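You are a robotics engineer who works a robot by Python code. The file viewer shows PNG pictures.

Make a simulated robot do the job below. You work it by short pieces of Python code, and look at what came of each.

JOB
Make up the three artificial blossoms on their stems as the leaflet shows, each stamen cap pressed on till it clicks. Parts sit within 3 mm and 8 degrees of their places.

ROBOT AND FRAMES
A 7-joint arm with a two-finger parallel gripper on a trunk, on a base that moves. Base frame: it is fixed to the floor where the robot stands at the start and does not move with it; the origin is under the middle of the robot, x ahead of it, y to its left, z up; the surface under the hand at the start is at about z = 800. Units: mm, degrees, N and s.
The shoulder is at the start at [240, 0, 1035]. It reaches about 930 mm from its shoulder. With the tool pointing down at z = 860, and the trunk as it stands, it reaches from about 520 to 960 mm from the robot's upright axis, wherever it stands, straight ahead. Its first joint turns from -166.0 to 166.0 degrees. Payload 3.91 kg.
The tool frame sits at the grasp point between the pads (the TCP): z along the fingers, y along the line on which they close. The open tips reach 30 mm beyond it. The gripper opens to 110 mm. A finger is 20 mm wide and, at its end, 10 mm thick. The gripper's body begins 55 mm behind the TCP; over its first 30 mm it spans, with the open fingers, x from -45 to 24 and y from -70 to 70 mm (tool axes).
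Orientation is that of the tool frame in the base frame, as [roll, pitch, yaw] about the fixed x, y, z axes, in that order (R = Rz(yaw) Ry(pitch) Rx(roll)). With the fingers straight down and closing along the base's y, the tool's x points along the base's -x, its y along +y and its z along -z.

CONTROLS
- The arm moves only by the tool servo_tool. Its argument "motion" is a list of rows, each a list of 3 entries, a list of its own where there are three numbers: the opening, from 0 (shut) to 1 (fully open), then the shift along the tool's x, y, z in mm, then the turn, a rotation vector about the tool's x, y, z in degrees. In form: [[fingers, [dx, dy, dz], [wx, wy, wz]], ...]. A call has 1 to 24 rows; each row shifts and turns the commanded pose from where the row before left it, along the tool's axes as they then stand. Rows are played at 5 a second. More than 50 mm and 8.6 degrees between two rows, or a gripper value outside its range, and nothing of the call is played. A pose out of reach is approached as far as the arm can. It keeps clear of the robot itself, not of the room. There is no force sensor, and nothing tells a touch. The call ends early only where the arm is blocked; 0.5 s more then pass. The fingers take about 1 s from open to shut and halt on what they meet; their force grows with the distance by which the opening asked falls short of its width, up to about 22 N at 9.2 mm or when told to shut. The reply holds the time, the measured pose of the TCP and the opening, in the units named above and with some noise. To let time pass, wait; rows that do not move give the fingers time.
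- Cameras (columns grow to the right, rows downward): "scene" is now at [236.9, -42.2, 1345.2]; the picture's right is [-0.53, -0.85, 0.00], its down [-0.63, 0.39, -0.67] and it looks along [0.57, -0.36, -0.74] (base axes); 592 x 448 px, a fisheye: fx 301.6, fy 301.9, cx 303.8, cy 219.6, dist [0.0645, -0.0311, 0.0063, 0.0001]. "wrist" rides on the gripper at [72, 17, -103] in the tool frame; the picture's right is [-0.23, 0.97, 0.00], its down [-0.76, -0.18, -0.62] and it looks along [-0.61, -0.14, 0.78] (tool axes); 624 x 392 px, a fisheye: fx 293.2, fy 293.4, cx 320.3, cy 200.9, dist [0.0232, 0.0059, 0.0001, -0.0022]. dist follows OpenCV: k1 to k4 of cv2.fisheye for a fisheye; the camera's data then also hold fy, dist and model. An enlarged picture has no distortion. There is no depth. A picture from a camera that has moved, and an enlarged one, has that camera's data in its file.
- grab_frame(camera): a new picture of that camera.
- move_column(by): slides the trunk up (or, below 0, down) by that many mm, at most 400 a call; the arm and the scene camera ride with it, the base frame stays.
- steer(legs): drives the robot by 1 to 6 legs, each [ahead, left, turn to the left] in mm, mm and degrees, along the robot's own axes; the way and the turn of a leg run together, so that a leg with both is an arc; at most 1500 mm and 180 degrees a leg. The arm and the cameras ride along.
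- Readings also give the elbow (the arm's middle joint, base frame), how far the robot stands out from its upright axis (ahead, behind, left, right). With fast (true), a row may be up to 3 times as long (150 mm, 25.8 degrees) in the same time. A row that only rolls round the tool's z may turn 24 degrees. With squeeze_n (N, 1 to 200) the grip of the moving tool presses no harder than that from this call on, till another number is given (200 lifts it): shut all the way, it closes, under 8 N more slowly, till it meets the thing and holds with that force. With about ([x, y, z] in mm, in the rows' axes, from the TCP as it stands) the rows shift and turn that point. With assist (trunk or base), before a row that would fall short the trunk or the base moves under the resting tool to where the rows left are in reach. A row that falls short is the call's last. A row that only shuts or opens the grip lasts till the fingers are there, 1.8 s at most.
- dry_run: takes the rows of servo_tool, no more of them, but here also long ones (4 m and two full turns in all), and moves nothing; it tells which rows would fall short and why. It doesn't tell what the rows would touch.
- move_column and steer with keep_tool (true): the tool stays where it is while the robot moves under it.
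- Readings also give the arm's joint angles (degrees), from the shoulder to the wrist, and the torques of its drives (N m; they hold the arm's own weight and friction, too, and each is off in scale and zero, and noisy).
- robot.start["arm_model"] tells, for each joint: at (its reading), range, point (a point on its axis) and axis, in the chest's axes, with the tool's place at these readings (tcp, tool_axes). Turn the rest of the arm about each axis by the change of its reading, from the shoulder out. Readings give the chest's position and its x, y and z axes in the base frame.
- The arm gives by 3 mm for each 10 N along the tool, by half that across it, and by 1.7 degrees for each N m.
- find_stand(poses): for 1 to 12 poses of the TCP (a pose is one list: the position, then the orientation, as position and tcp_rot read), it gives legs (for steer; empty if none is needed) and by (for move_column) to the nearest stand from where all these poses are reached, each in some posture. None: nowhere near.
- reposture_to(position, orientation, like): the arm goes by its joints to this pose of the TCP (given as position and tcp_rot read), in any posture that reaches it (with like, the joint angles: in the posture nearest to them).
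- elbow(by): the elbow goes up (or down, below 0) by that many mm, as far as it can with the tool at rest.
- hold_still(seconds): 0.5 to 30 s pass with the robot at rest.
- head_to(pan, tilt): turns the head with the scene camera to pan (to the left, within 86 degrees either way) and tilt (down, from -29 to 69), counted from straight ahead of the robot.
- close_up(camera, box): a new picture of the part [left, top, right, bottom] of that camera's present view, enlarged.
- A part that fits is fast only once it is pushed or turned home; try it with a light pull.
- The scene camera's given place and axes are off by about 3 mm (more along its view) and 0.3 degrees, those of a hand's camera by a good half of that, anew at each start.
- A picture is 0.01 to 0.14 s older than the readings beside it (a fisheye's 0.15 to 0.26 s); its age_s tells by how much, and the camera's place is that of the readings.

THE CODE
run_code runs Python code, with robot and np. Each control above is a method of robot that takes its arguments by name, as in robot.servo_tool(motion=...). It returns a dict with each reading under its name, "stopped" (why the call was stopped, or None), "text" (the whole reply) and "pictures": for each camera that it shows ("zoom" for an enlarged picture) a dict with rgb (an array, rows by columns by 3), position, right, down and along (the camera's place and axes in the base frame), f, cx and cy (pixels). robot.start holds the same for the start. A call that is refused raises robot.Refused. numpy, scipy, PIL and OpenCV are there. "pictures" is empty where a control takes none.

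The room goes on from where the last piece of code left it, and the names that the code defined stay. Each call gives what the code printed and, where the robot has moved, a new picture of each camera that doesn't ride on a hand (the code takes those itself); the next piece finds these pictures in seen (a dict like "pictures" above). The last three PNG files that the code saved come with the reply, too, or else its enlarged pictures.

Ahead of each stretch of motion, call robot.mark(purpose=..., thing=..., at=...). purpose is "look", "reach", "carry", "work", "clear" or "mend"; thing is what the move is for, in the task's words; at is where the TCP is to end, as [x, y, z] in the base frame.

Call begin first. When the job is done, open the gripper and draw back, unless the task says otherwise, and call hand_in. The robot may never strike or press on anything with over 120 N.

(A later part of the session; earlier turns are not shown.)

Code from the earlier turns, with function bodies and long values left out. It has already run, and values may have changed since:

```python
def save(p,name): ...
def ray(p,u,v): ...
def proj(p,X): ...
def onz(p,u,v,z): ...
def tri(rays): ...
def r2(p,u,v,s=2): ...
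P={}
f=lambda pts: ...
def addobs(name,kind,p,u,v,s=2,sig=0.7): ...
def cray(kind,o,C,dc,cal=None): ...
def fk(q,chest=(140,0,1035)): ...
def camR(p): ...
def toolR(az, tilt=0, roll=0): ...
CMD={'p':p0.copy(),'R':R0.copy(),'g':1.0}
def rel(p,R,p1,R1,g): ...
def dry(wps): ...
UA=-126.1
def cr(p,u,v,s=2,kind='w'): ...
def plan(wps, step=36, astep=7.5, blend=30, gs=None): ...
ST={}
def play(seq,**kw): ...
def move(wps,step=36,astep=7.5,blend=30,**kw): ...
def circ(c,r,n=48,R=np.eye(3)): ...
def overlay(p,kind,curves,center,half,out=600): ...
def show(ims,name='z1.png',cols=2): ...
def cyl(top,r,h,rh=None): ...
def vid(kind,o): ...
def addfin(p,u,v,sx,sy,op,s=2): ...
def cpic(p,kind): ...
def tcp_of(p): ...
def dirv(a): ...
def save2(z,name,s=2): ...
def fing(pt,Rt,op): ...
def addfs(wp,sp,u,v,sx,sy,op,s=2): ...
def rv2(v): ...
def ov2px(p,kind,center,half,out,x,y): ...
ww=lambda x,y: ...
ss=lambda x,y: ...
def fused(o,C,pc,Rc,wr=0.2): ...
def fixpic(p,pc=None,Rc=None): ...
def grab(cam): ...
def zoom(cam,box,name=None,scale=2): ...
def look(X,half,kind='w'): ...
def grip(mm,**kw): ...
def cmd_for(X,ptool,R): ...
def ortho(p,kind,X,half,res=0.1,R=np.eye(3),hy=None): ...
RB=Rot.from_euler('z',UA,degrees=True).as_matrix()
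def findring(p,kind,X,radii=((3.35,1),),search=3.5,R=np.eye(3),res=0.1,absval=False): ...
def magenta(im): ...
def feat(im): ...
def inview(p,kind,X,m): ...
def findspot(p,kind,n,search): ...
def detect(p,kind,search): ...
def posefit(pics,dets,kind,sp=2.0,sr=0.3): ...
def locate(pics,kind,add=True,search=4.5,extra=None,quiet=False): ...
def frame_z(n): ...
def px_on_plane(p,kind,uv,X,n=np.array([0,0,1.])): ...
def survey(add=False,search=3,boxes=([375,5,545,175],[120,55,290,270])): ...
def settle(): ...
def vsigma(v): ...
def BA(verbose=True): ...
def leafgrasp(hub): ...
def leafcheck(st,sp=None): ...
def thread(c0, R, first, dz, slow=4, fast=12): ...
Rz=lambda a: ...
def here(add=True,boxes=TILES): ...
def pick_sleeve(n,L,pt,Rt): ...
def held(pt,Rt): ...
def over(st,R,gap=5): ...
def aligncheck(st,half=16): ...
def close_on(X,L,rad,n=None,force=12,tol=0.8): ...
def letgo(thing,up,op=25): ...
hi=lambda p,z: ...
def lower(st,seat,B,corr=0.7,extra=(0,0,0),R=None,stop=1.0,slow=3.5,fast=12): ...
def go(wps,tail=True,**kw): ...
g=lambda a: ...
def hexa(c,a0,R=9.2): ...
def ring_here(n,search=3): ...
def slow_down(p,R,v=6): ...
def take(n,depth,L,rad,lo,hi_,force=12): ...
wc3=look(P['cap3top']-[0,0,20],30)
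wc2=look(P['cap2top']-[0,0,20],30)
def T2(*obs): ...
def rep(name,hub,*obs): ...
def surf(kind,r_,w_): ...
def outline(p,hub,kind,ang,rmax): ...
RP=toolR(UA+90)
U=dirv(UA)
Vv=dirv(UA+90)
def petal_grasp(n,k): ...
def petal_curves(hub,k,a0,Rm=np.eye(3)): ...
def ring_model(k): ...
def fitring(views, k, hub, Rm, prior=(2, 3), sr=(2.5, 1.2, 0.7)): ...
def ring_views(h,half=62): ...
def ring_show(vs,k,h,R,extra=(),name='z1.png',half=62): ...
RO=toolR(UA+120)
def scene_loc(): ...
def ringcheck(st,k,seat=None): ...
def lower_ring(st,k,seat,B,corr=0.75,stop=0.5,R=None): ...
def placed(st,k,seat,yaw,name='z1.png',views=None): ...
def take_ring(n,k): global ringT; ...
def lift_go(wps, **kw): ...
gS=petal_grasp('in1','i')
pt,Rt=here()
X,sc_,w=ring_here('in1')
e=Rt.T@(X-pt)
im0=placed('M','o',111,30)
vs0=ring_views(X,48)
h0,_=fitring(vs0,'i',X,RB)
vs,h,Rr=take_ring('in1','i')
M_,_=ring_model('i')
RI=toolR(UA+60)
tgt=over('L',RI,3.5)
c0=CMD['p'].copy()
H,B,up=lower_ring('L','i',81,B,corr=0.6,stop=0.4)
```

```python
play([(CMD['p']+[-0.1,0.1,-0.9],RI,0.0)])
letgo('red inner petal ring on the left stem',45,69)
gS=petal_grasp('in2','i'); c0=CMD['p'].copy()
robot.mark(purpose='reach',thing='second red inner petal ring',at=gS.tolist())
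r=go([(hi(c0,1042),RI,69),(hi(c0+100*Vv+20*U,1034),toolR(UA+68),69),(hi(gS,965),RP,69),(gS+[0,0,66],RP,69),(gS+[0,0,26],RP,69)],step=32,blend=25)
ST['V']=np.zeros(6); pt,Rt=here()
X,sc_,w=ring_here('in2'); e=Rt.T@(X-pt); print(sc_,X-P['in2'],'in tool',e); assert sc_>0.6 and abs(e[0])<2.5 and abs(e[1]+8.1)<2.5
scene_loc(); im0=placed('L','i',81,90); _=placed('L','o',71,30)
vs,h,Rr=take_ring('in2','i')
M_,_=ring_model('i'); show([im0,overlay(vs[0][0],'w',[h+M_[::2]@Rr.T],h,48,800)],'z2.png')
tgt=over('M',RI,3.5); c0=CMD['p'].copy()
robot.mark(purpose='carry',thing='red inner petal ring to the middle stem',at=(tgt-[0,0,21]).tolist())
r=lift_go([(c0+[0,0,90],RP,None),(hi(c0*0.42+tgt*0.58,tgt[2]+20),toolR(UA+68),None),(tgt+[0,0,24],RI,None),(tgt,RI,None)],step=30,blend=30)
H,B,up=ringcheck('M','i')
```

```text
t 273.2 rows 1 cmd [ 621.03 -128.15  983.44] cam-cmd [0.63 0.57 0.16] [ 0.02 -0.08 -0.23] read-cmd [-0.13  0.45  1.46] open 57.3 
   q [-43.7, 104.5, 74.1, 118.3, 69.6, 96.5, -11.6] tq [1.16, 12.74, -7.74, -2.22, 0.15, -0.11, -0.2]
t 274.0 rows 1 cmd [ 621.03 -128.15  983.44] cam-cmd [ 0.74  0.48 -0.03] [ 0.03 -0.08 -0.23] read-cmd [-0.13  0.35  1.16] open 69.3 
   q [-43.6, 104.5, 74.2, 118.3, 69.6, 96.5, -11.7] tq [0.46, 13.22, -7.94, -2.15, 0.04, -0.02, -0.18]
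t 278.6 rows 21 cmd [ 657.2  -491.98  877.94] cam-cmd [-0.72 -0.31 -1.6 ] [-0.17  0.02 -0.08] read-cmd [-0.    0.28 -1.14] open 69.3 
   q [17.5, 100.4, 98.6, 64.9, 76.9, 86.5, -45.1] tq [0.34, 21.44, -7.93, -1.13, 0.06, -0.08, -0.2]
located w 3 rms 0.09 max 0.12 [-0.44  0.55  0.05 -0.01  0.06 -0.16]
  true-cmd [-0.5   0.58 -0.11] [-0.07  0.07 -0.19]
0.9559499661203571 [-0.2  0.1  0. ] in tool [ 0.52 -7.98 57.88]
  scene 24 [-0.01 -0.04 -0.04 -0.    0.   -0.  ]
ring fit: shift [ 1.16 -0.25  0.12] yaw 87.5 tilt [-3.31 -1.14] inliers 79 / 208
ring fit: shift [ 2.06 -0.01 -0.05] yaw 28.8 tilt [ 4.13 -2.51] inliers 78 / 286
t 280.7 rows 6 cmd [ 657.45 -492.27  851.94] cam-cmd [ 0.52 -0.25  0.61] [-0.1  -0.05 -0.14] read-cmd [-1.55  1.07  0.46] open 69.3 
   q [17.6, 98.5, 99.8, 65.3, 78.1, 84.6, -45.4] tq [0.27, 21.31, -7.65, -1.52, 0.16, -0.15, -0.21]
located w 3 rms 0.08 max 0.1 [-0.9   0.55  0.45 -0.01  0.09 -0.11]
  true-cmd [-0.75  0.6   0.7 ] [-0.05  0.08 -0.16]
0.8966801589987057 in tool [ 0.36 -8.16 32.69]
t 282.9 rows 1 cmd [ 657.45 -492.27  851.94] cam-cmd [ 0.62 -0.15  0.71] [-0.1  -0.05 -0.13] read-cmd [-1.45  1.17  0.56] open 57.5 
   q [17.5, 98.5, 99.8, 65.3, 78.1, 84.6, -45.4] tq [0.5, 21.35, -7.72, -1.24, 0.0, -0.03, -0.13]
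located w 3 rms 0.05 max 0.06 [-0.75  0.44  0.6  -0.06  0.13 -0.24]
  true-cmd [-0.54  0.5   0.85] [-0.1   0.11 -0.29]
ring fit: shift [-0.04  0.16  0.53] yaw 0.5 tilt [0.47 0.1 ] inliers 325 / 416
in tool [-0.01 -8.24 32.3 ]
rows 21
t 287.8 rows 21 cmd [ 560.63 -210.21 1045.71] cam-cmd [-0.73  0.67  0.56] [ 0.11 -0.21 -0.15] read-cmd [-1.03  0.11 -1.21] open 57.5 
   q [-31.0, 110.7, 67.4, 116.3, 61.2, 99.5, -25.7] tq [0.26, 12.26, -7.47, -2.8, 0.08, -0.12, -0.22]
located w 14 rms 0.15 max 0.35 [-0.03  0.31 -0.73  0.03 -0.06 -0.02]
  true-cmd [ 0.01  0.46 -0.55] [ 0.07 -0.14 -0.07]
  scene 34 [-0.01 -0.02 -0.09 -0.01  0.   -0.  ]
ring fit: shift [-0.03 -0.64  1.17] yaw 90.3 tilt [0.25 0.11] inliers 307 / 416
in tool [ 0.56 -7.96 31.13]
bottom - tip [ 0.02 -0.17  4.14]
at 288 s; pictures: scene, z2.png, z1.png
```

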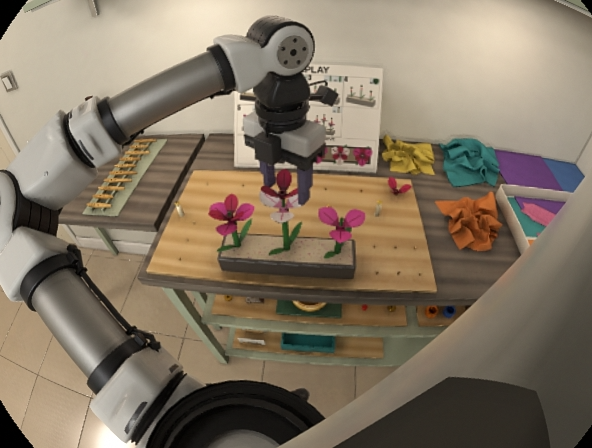

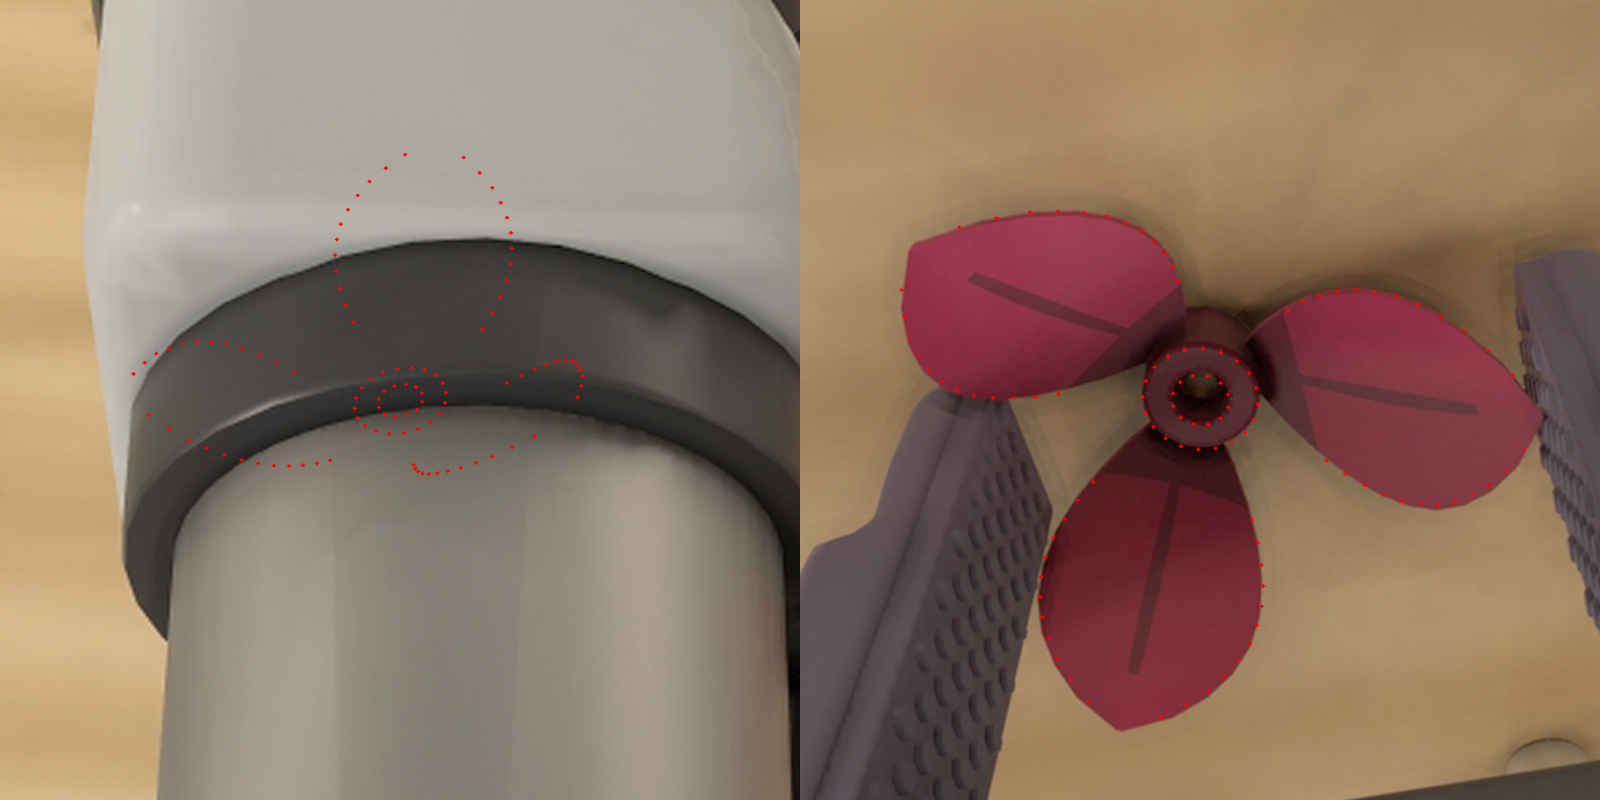

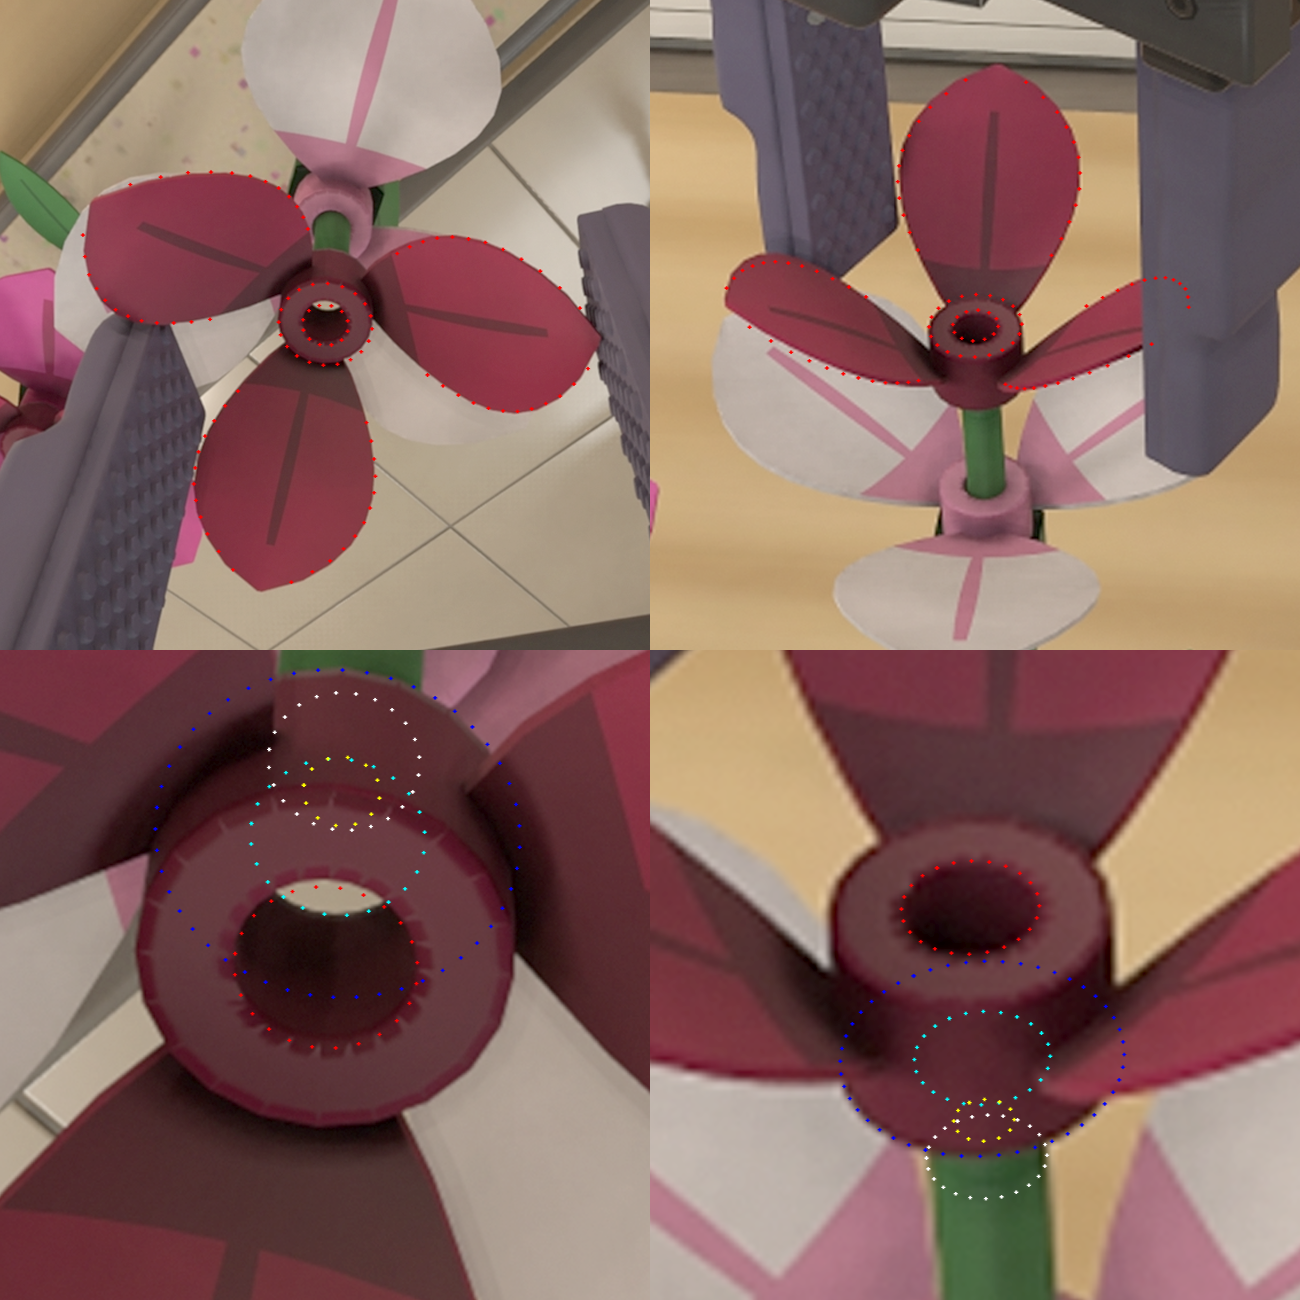

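```python
show([placed('L','i',81,90),placed('L','o',71,30)],'z2.png')
H,B,up=lower_ring('M','i',121,B,corr=0.6,stop=-0.1)
```

```text
ring fit: shift [ 0.55 -0.02  0.21] yaw 90.3 tilt [ 0.06 -0.18] inliers 156 / 208
ring fit: shift [ 0.06 -0.02 -0.32] yaw 30.8 tilt [0.22 0.5 ] inliers 202 / 286
t 290.6 rows 10 cmd [ 560.62 -210.11 1023.07] cam-cmd [-1.12  1.   -0.1 ] [ 0.17 -0.15 -0.24] read-cmd [0.08 0.11 0.33] open 57.1 
   q [-31.3, 109.3, 69.6, 118.6, 63.3, 97.5, -26.3] tq [0.6, 11.9, -7.43, -2.75, -0.04, 0.04, -0.22]
located w 12 rms 0.08 max 0.13 [-0.29  0.1  -0.11  0.06 -0.05 -0.01]
  true-cmd [-0.34  0.38  0.  ] [ 0.13 -0.1  -0.09]
  scene 34 [ 0.09 -0.06 -0.26 -0.01  0.01 -0.  ]
ring fit: shift [ 0.11 -0.52  0.92] yaw 90.2 tilt [-0.4   0.17] inliers 317 / 416
in tool [ 0.5  -8.14 31.37]
bottom - seat [-0.11 -0.01  0.2 ]
at 291 s; pictures: scene, z2.png, z1.png
```

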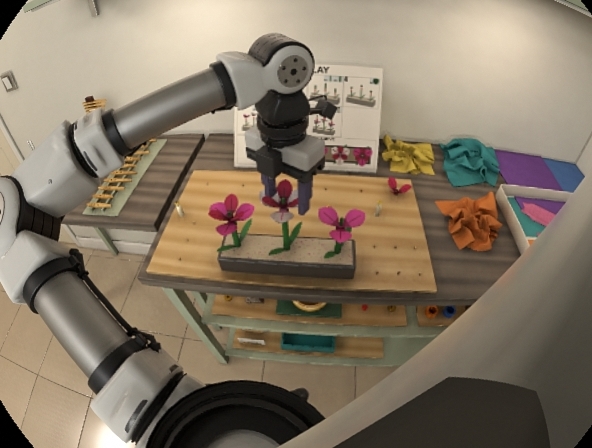

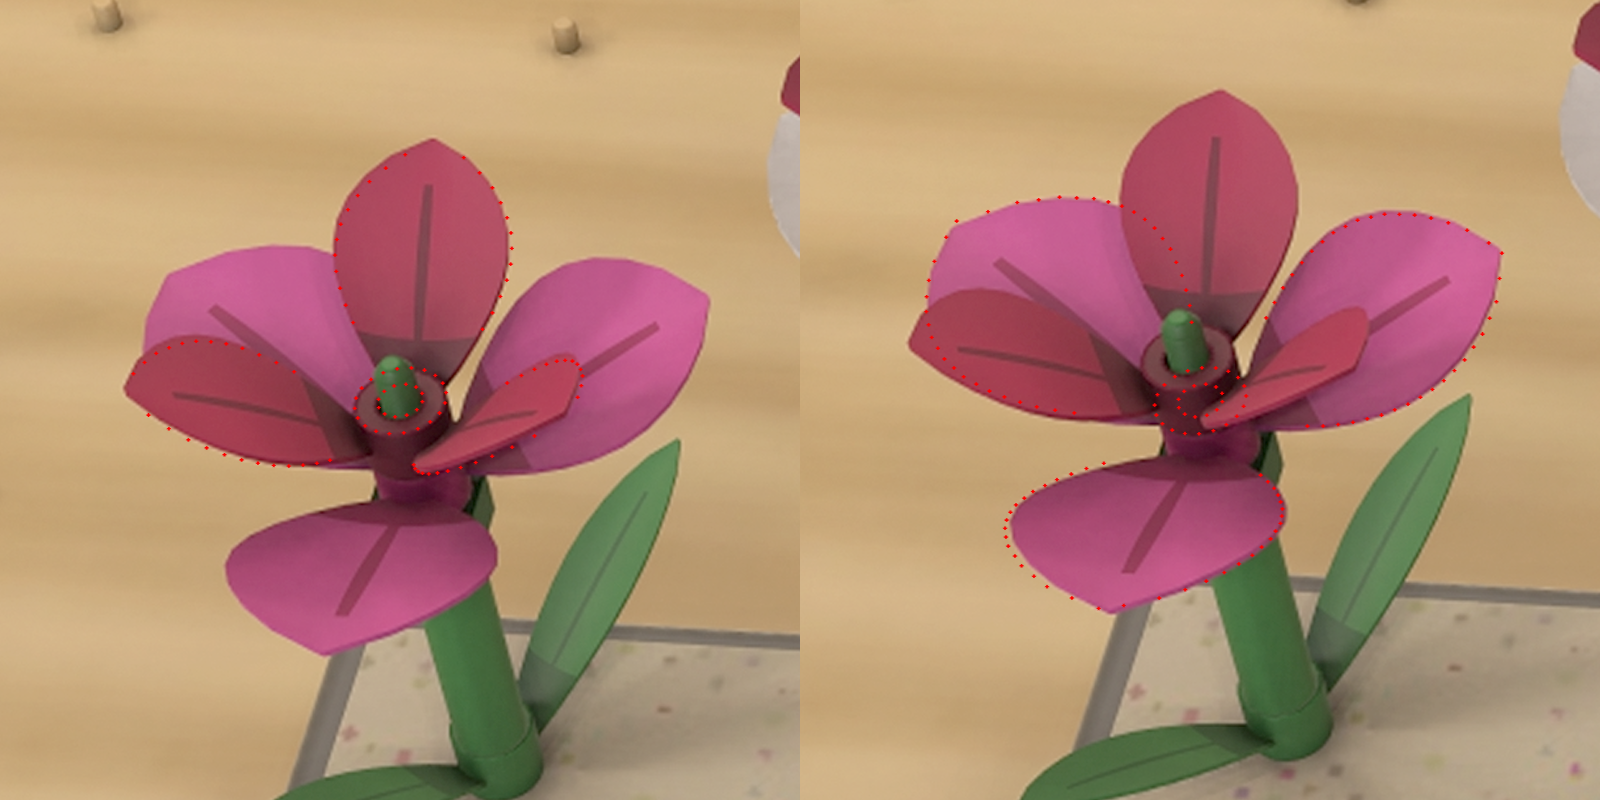

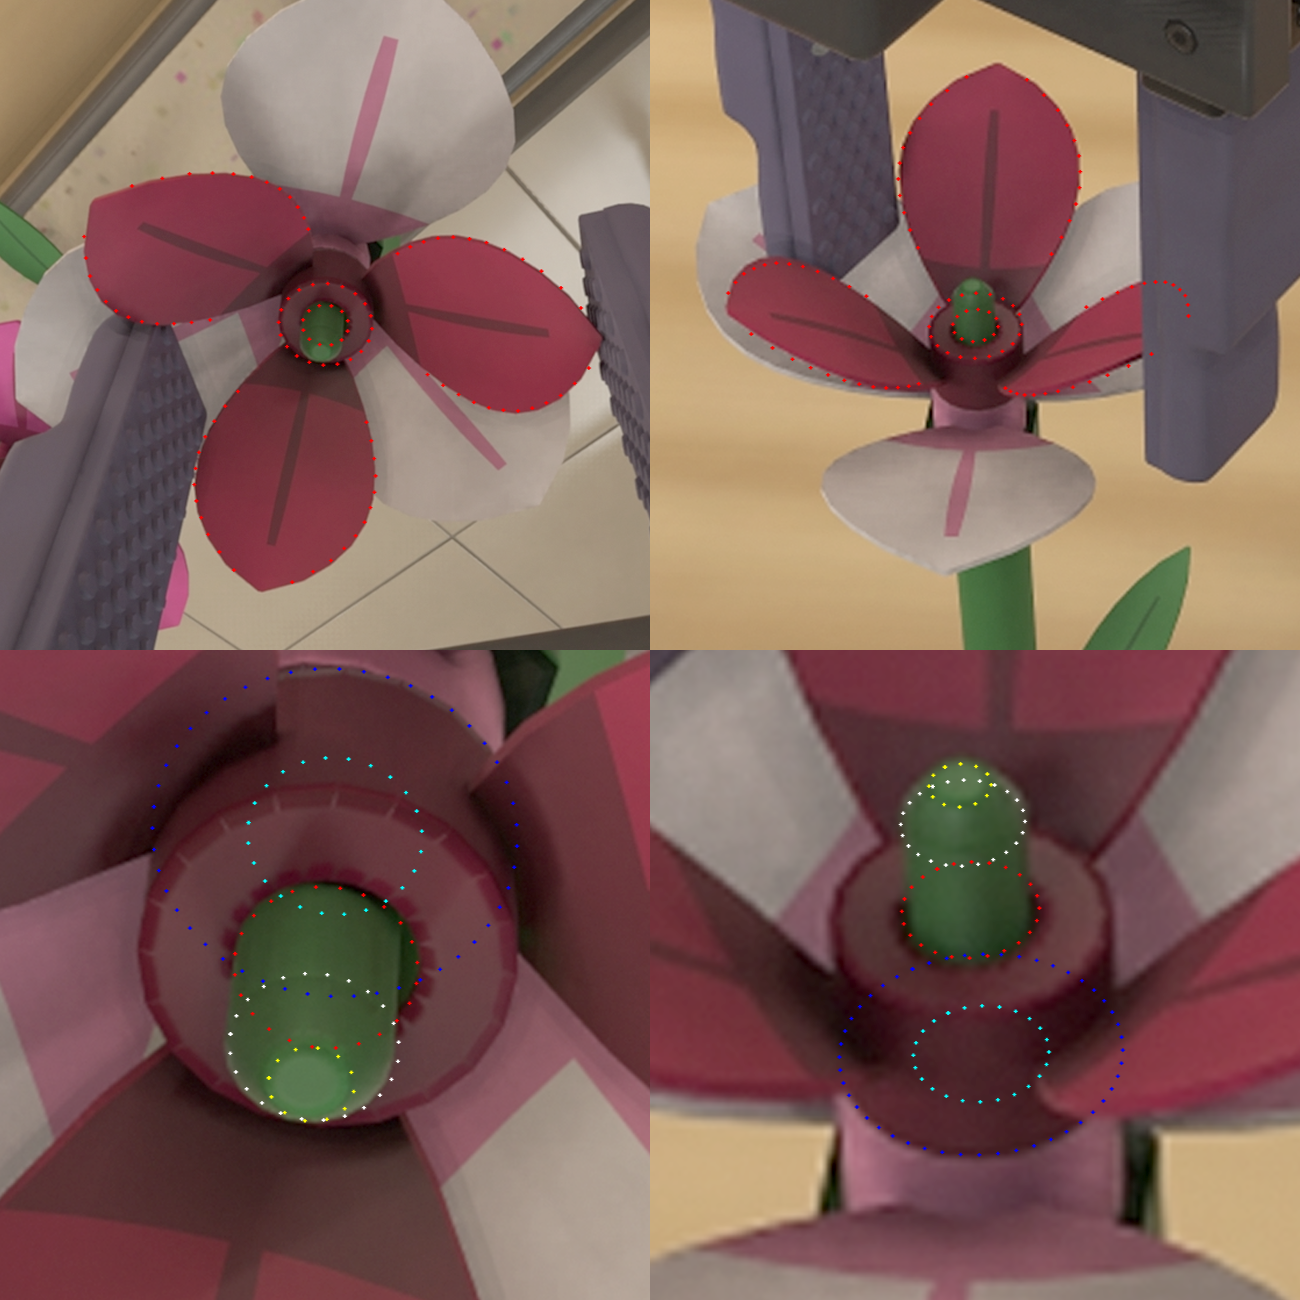

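```python
letgo('red inner petal ring on the middle stem',45,69)
gS=petal_grasp('in3','i'); c0=CMD['p'].copy()
robot.mark(purpose='reach',thing='third red inner petal ring',at=gS.tolist())
r=go([(hi(c0,1078),RI,69),(hi(c0+75*Vv+65*U,1068),toolR(UA+68),69),(hi(gS,970),RP,69),(gS+[0,0,66],RP,69),(gS+[0,0,26],RP,69)],step=32,blend=25)
ST['V']=np.zeros(6); pt,Rt=here()
X,sc_,w=ring_here('in3'); e=Rt.T@(X-pt); print(sc_,X-P['in3'],'in tool',e); assert sc_>0.6 and abs(e[0])<2.5 and abs(e[1]+8.1)<2.5
wc3b=look(P['cap3top']-[0,0,20],30)
vs,h,Rr=take_ring('in3','i')
tgt=over('R',RI,3.5); c0=CMD['p'].copy()
robot.mark(purpose='carry',thing='red inner petal ring to the right stem',at=(tgt-[0,0,21]).tolist())
r=lift_go([(c0+[0,0,90],RP,None),(hi(c0*0.42+tgt*0.58,tgt[2]+22),toolR(UA+68),None),(tgt+[0,0,28],RI,None),(tgt,RI,None)],step=30,blend=30)
H,B,up=ringcheck('R','i')
show([placed('M','i',121,90),placed('M','o',111,30)],'z2.png')
```

```text
t 291.7 rows 1 cmd [ 560.62 -210.11 1023.07] cam-cmd [-1.38  1.88  0.19] [ 0.1  -0.19 -0.29] read-cmd [-2.02  0.61 -0.17] open 69.5 
   q [-31.4, 109.3, 69.5, 118.7, 63.2, 97.5, -26.4] tq [0.28, 12.38, -7.51, -3.06, 0.02, 0.03, -0.16]
t 296.4 rows 21 cmd [ 601.61 -568.55  877.99] cam-cmd [-0.39  1.41 -0.96] [ 0.1  -0.19 -0.03] read-cmd [-1.41  0.95  0.01] open 69.5 
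   q [31.0, 98.9, 98.5, 53.9, 78.0, 88.5, -47.9] tq [0.03, 22.41, -6.76, -1.13, 0.12, -0.1, -0.16]
located w 2 rms 0.1 max 0.1 [-0.46  0.83  0.41  0.06  0.04 -0.  ]
  true-cmd [-0.51  1.24  0.34] [ 0.1  -0.03 -0.01]
0.9293366211743348 [-0.2  0.1  0. ] in tool [ 0.95 -7.26 58.35]
t 298.4 rows 6 cmd [ 601.87 -569.17  851.99] cam-cmd [-0.61  1.03 -0.33] [ 0.16 -0.1  -0.04] read-cmd [-0.87  0.27  1.61] open 69.5 
   q [31.1, 97.0, 99.4, 53.9, 78.9, 86.7, -48.0] tq [0.47, 22.54, -6.88, -1.18, 0.09, -0.05, -0.18]
located w 2 rms 0.06 max 0.07 [-0.92  0.74  0.62  0.05  0.06  0.01]
  true-cmd [-1.07  1.06  0.76] [ 0.11  0.02 -0.01]
0.8605604192044765 in tool [ 0.74 -8.15 32.77]
t 300.6 rows 2 cmd [ 602.4  -569.51  851.99] cam-cmd [-0.98  0.58  1.2 ] [ 0.18 -0.09 -0.01] read-cmd [-0.4   1.01  0.11] open 57.5 
   q [31.1, 96.9, 99.4, 53.7, 79.0, 86.6, -47.8] tq [0.5, 22.75, -6.85, -1.2, 0.07, -0.03, -0.18]
located w 2 rms 0.22 max 0.23 [-0.39  0.68  0.36  0.04  0.03 -0.  ]
  true-cmd [-0.57  0.88  0.73] [ 0.11 -0.01 -0.01]
ring fit: shift [0.03 0.45 0.4 ] yaw 0.3 tilt [1.15 0.17] inliers 312 / 416
in tool [-0.65 -8.33 32.34]
rows 21
t 305.7 rows 21 cmd [ 501.11 -293.26 1005.45] cam-cmd [ 0.14  0.57 -1.06] [-0.06 -0.07  0.01] read-cmd [ 0.29  1.06 -0.85] open 57.0 
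   q [-15.8, 109.2, 72.8, 118.4, 65.0, 95.0, -40.6] tq [0.57, 13.18, -7.82, -2.91, 0.0, -0.03, -0.18]
located w 14 rms 0.12 max 0.23 [ 0.06  0.75 -0.18 -0.01 -0.04  0.07]
  true-cmd [ 0.16  0.8  -0.34] [-0.04 -0.07  0.08]
  scene 34 [ 0.1  -0.07 -0.24 -0.01  0.01 -0.  ]
ring fit: shift [-0.18 -0.75  1.41] yaw 89.8 tilt [1.34 0.13] inliers 322 / 416
in tool [-0.04 -7.87 30.93]
bottom - tip [-0.22  0.01  4.57]
ring fit: shift [-0.08  0.01  0.27] yaw 90.8 tilt [ 0.29 -0.22] inliers 160 / 208
ring fit: shift [ 1.91 -0.68 -1.49] yaw 32.2 tilt [-0.24  0.44] inliers 209 / 286
at 306 s; pictures: scene, z1.png, z2.png
```

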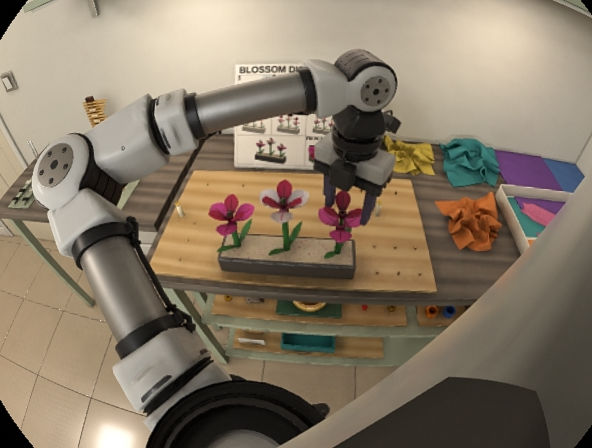

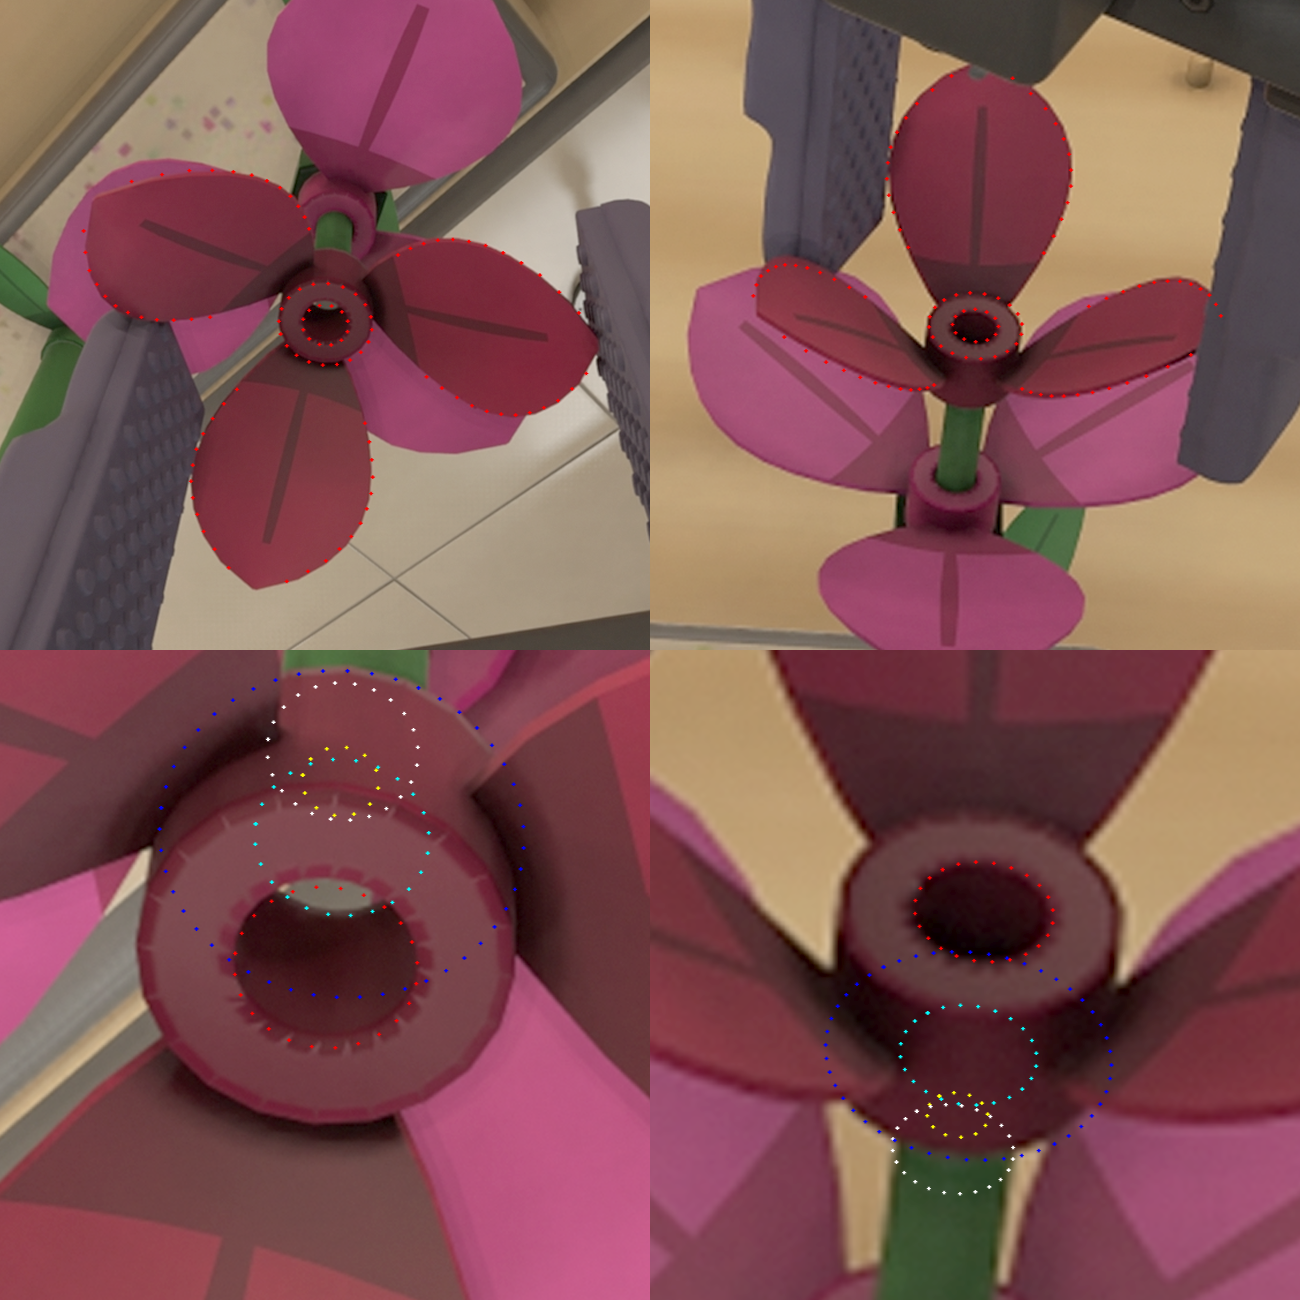

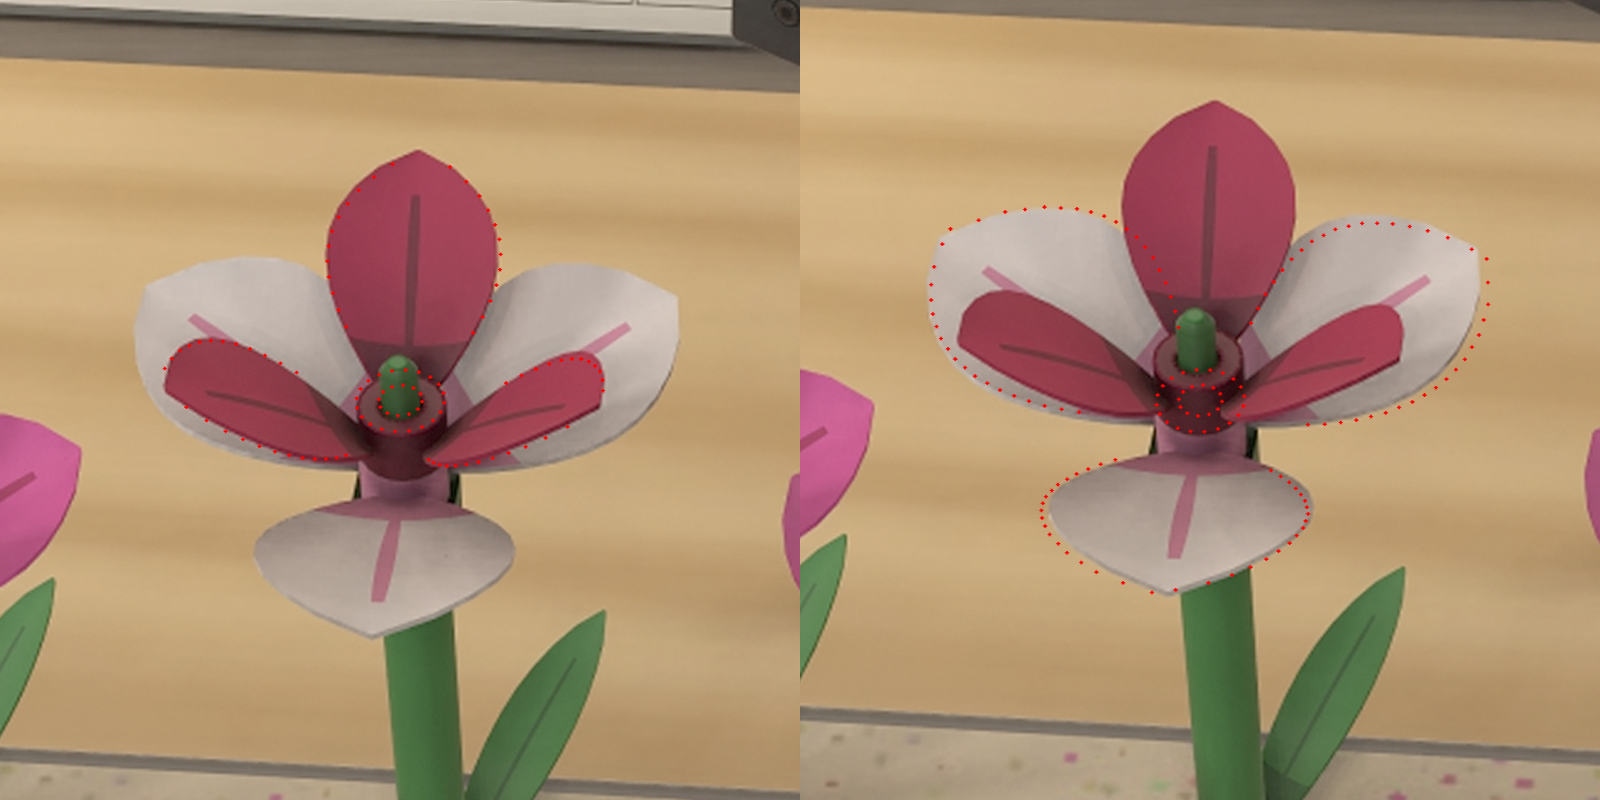

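```python
H,B,up=lower_ring('R','i',81,B,corr=0.6,stop=-0.1)
```

```text
t 308.3 rows 10 cmd [ 501.24 -293.27  982.69] cam-cmd [-1.59  0.46  0.29] [-0.08 -0.07  0.  ] read-cmd [-0.14  0.47  0.01] open 57.0 
   q [-15.8, 107.9, 75.2, 120.1, 67.3, 93.1, -41.3] tq [0.65, 12.47, -7.07, -2.49, 0.09, -0.08, -0.18]
located w 8 rms 0.1 max 0.2 [-0.11 -0.17  0.9  -0.03 -0.01  0.13]
  true-cmd [-0.5  -0.2   0.98] [-0.05 -0.04  0.13]
  scene 34 [ 0.07 -0.08 -0.16 -0.02  0.01  0.01]
ring fit: shift [-0.14 -0.21  0.7 ] yaw 89.8 tilt [ 0.89 -0.11] inliers 307 / 416
in tool [-0.51 -8.13 31.64]
bottom - seat [-0.63 -0.4   0.5 ]
at 309 s; pictures: scene, z1.png
```

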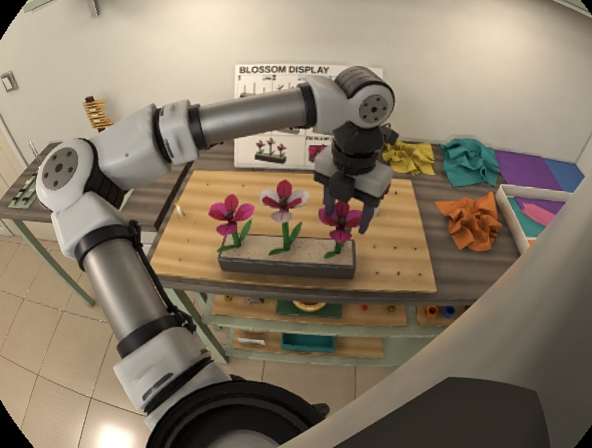

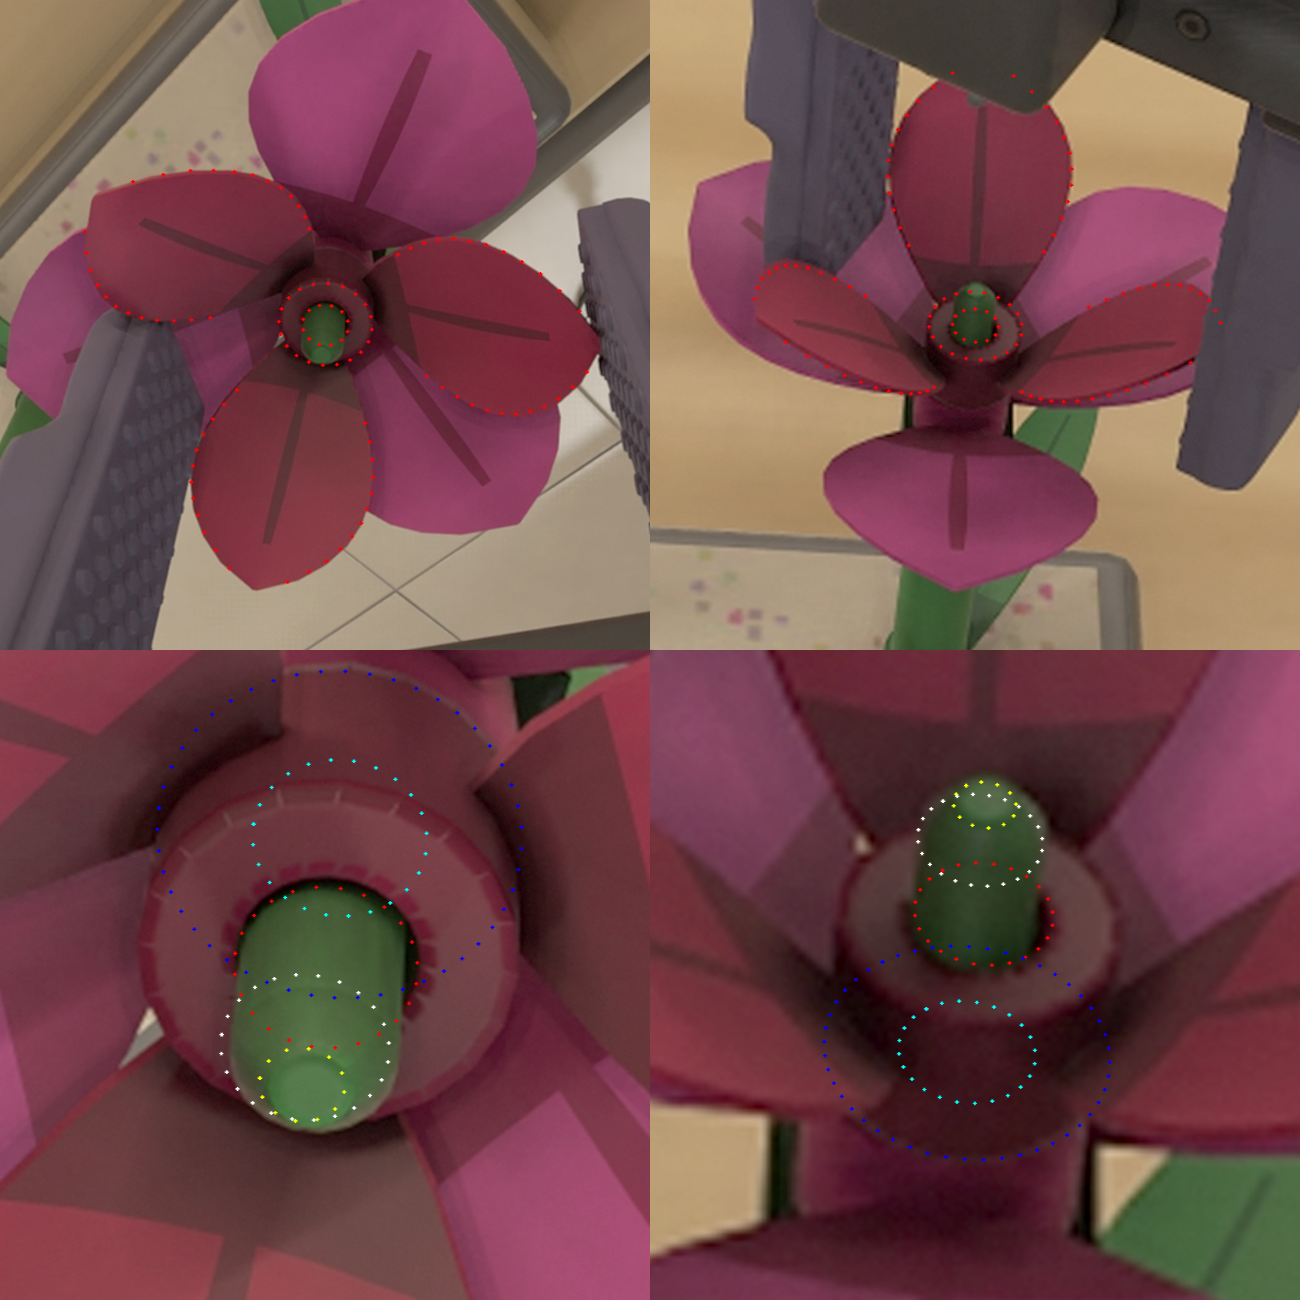

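```python
play([(CMD['p']+[0,0,-0.6],CMD['R'].copy(),CMD['g'])])
letgo('red inner petal ring on the right stem',60,69)
ims=[]
for n in ['cap1top','cap2top','cap3top']:
    X=P[n]-[0,0,20]
    try:
        s=look(X,35,'s'); ims.append(overlay(s,'s',[P[n][None]],X,35,600))
    except Exception as e: print(n,e); ims.append(np.zeros((600,600,3),np.uint8))
for n in ['wc3','wc2','wc3b']:
    p=globals()[n]; k='cap3top' if '3' in n else 'cap2top'
    print(n,p['position'],p['rgb'].shape,p['f'])
    ims.append(overlay(p,'w',[P[k][None]],P[k]-[0,0,20],35,600))
show(ims,cols=3)
```

```text
t 309.1 rows 1 cmd [ 501.24 -293.27  982.09] cam-cmd [-1.56  0.46  0.89] [-0.07 -0.09  0.01] read-cmd [-0.14  0.47  0.61] open 57.0 
   q [-15.8, 107.9, 75.2, 120.1, 67.3, 93.0, -41.3] tq [0.36, 11.61, -6.77, -2.1, 0.12, -0.13, -0.15]
t 309.9 rows 1 cmd [ 501.24 -293.27  982.09] cam-cmd [-0.56  0.52 -1.32] [-0.15 -0.16  0.03] read-cmd [-0.14 -0.53 -0.79] open 69.5 
   q [-15.8, 107.9, 75.3, 120.2, 67.4, 93.0, -41.4] tq [0.28, 12.01, -7.76, -2.63, 0.05, -0.06, -0.12]
wc3 [ 583.46 -588.07  971.41] (624, 624, 3) 1770.2
wc2 [ 583.46 -588.07  971.41] (624, 624, 3) 1862.2
wc3b [ 649.77 -624.68  980.84] (624, 624, 3) 2203.0
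at 310 s; pictures: scene, z1.png
```

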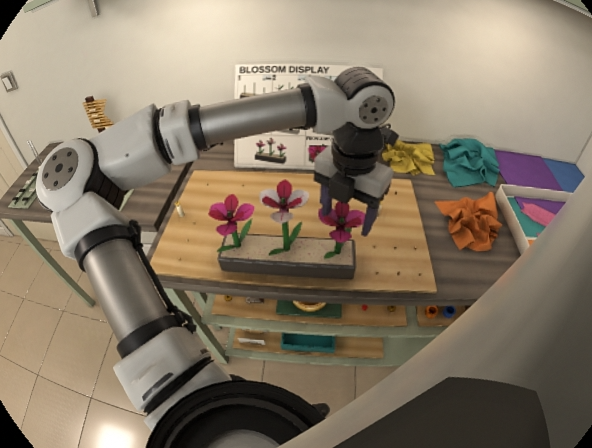

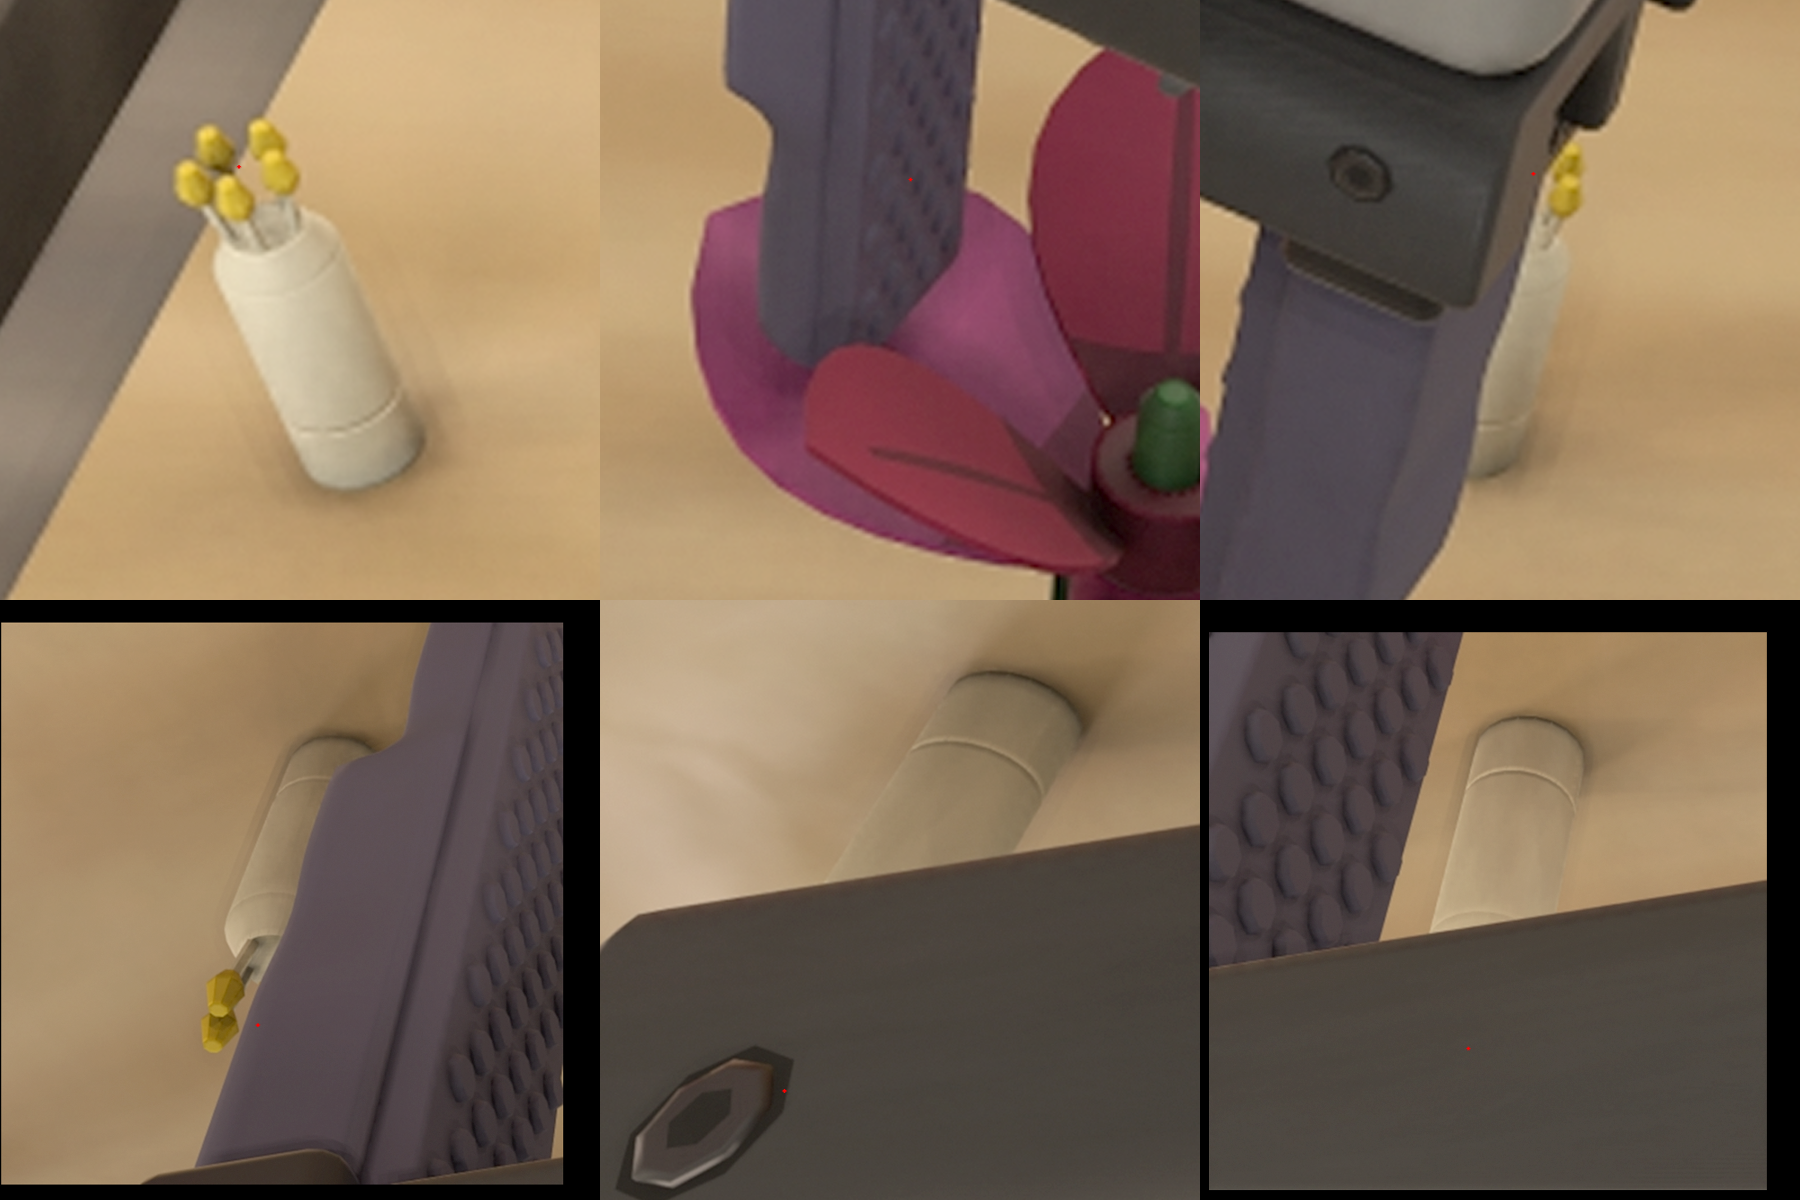

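```python
scene_loc()
def capc(b,r=6.5,up=np.array([0,0,1.]),Rr=np.eye(3)):
    b=np.array(b,float)
    return [circ(b,r,36,Rr),circ(b+up*8,r,36,Rr),circ(b+up*28,r,36,Rr),circ(b+up*32,4.5,24,Rr),circ(b+up*43,4.5,24,Rr)]
X=P['cap1top']-[0,0,20]; sc1=look(X,30,'s')
b1=P['cap1top'].copy(); b1[2]=809.7
b3=P['cap3top'].copy(); b3[2]=809.7
b2=P['cap2top'].copy(); b2[2]=809.7
show([overlay(sc1,'s',capc(b1),X,30,900),overlay(wc3,'w',capc(b3),b3+[0,0,22],30,900),overlay(wc2,'w',capc(b2),b2+[0,0,10],20,900),overlay(wc3b,'w',capc(b3),b3+[0,0,15],22,900)])
w=grab('wrist'); save2(w,'z2.png',2)
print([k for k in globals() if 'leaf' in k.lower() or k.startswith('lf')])
```

```text
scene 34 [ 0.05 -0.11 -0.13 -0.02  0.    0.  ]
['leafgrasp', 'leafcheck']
at 310 s; pictures: z1.png, z2.png
```

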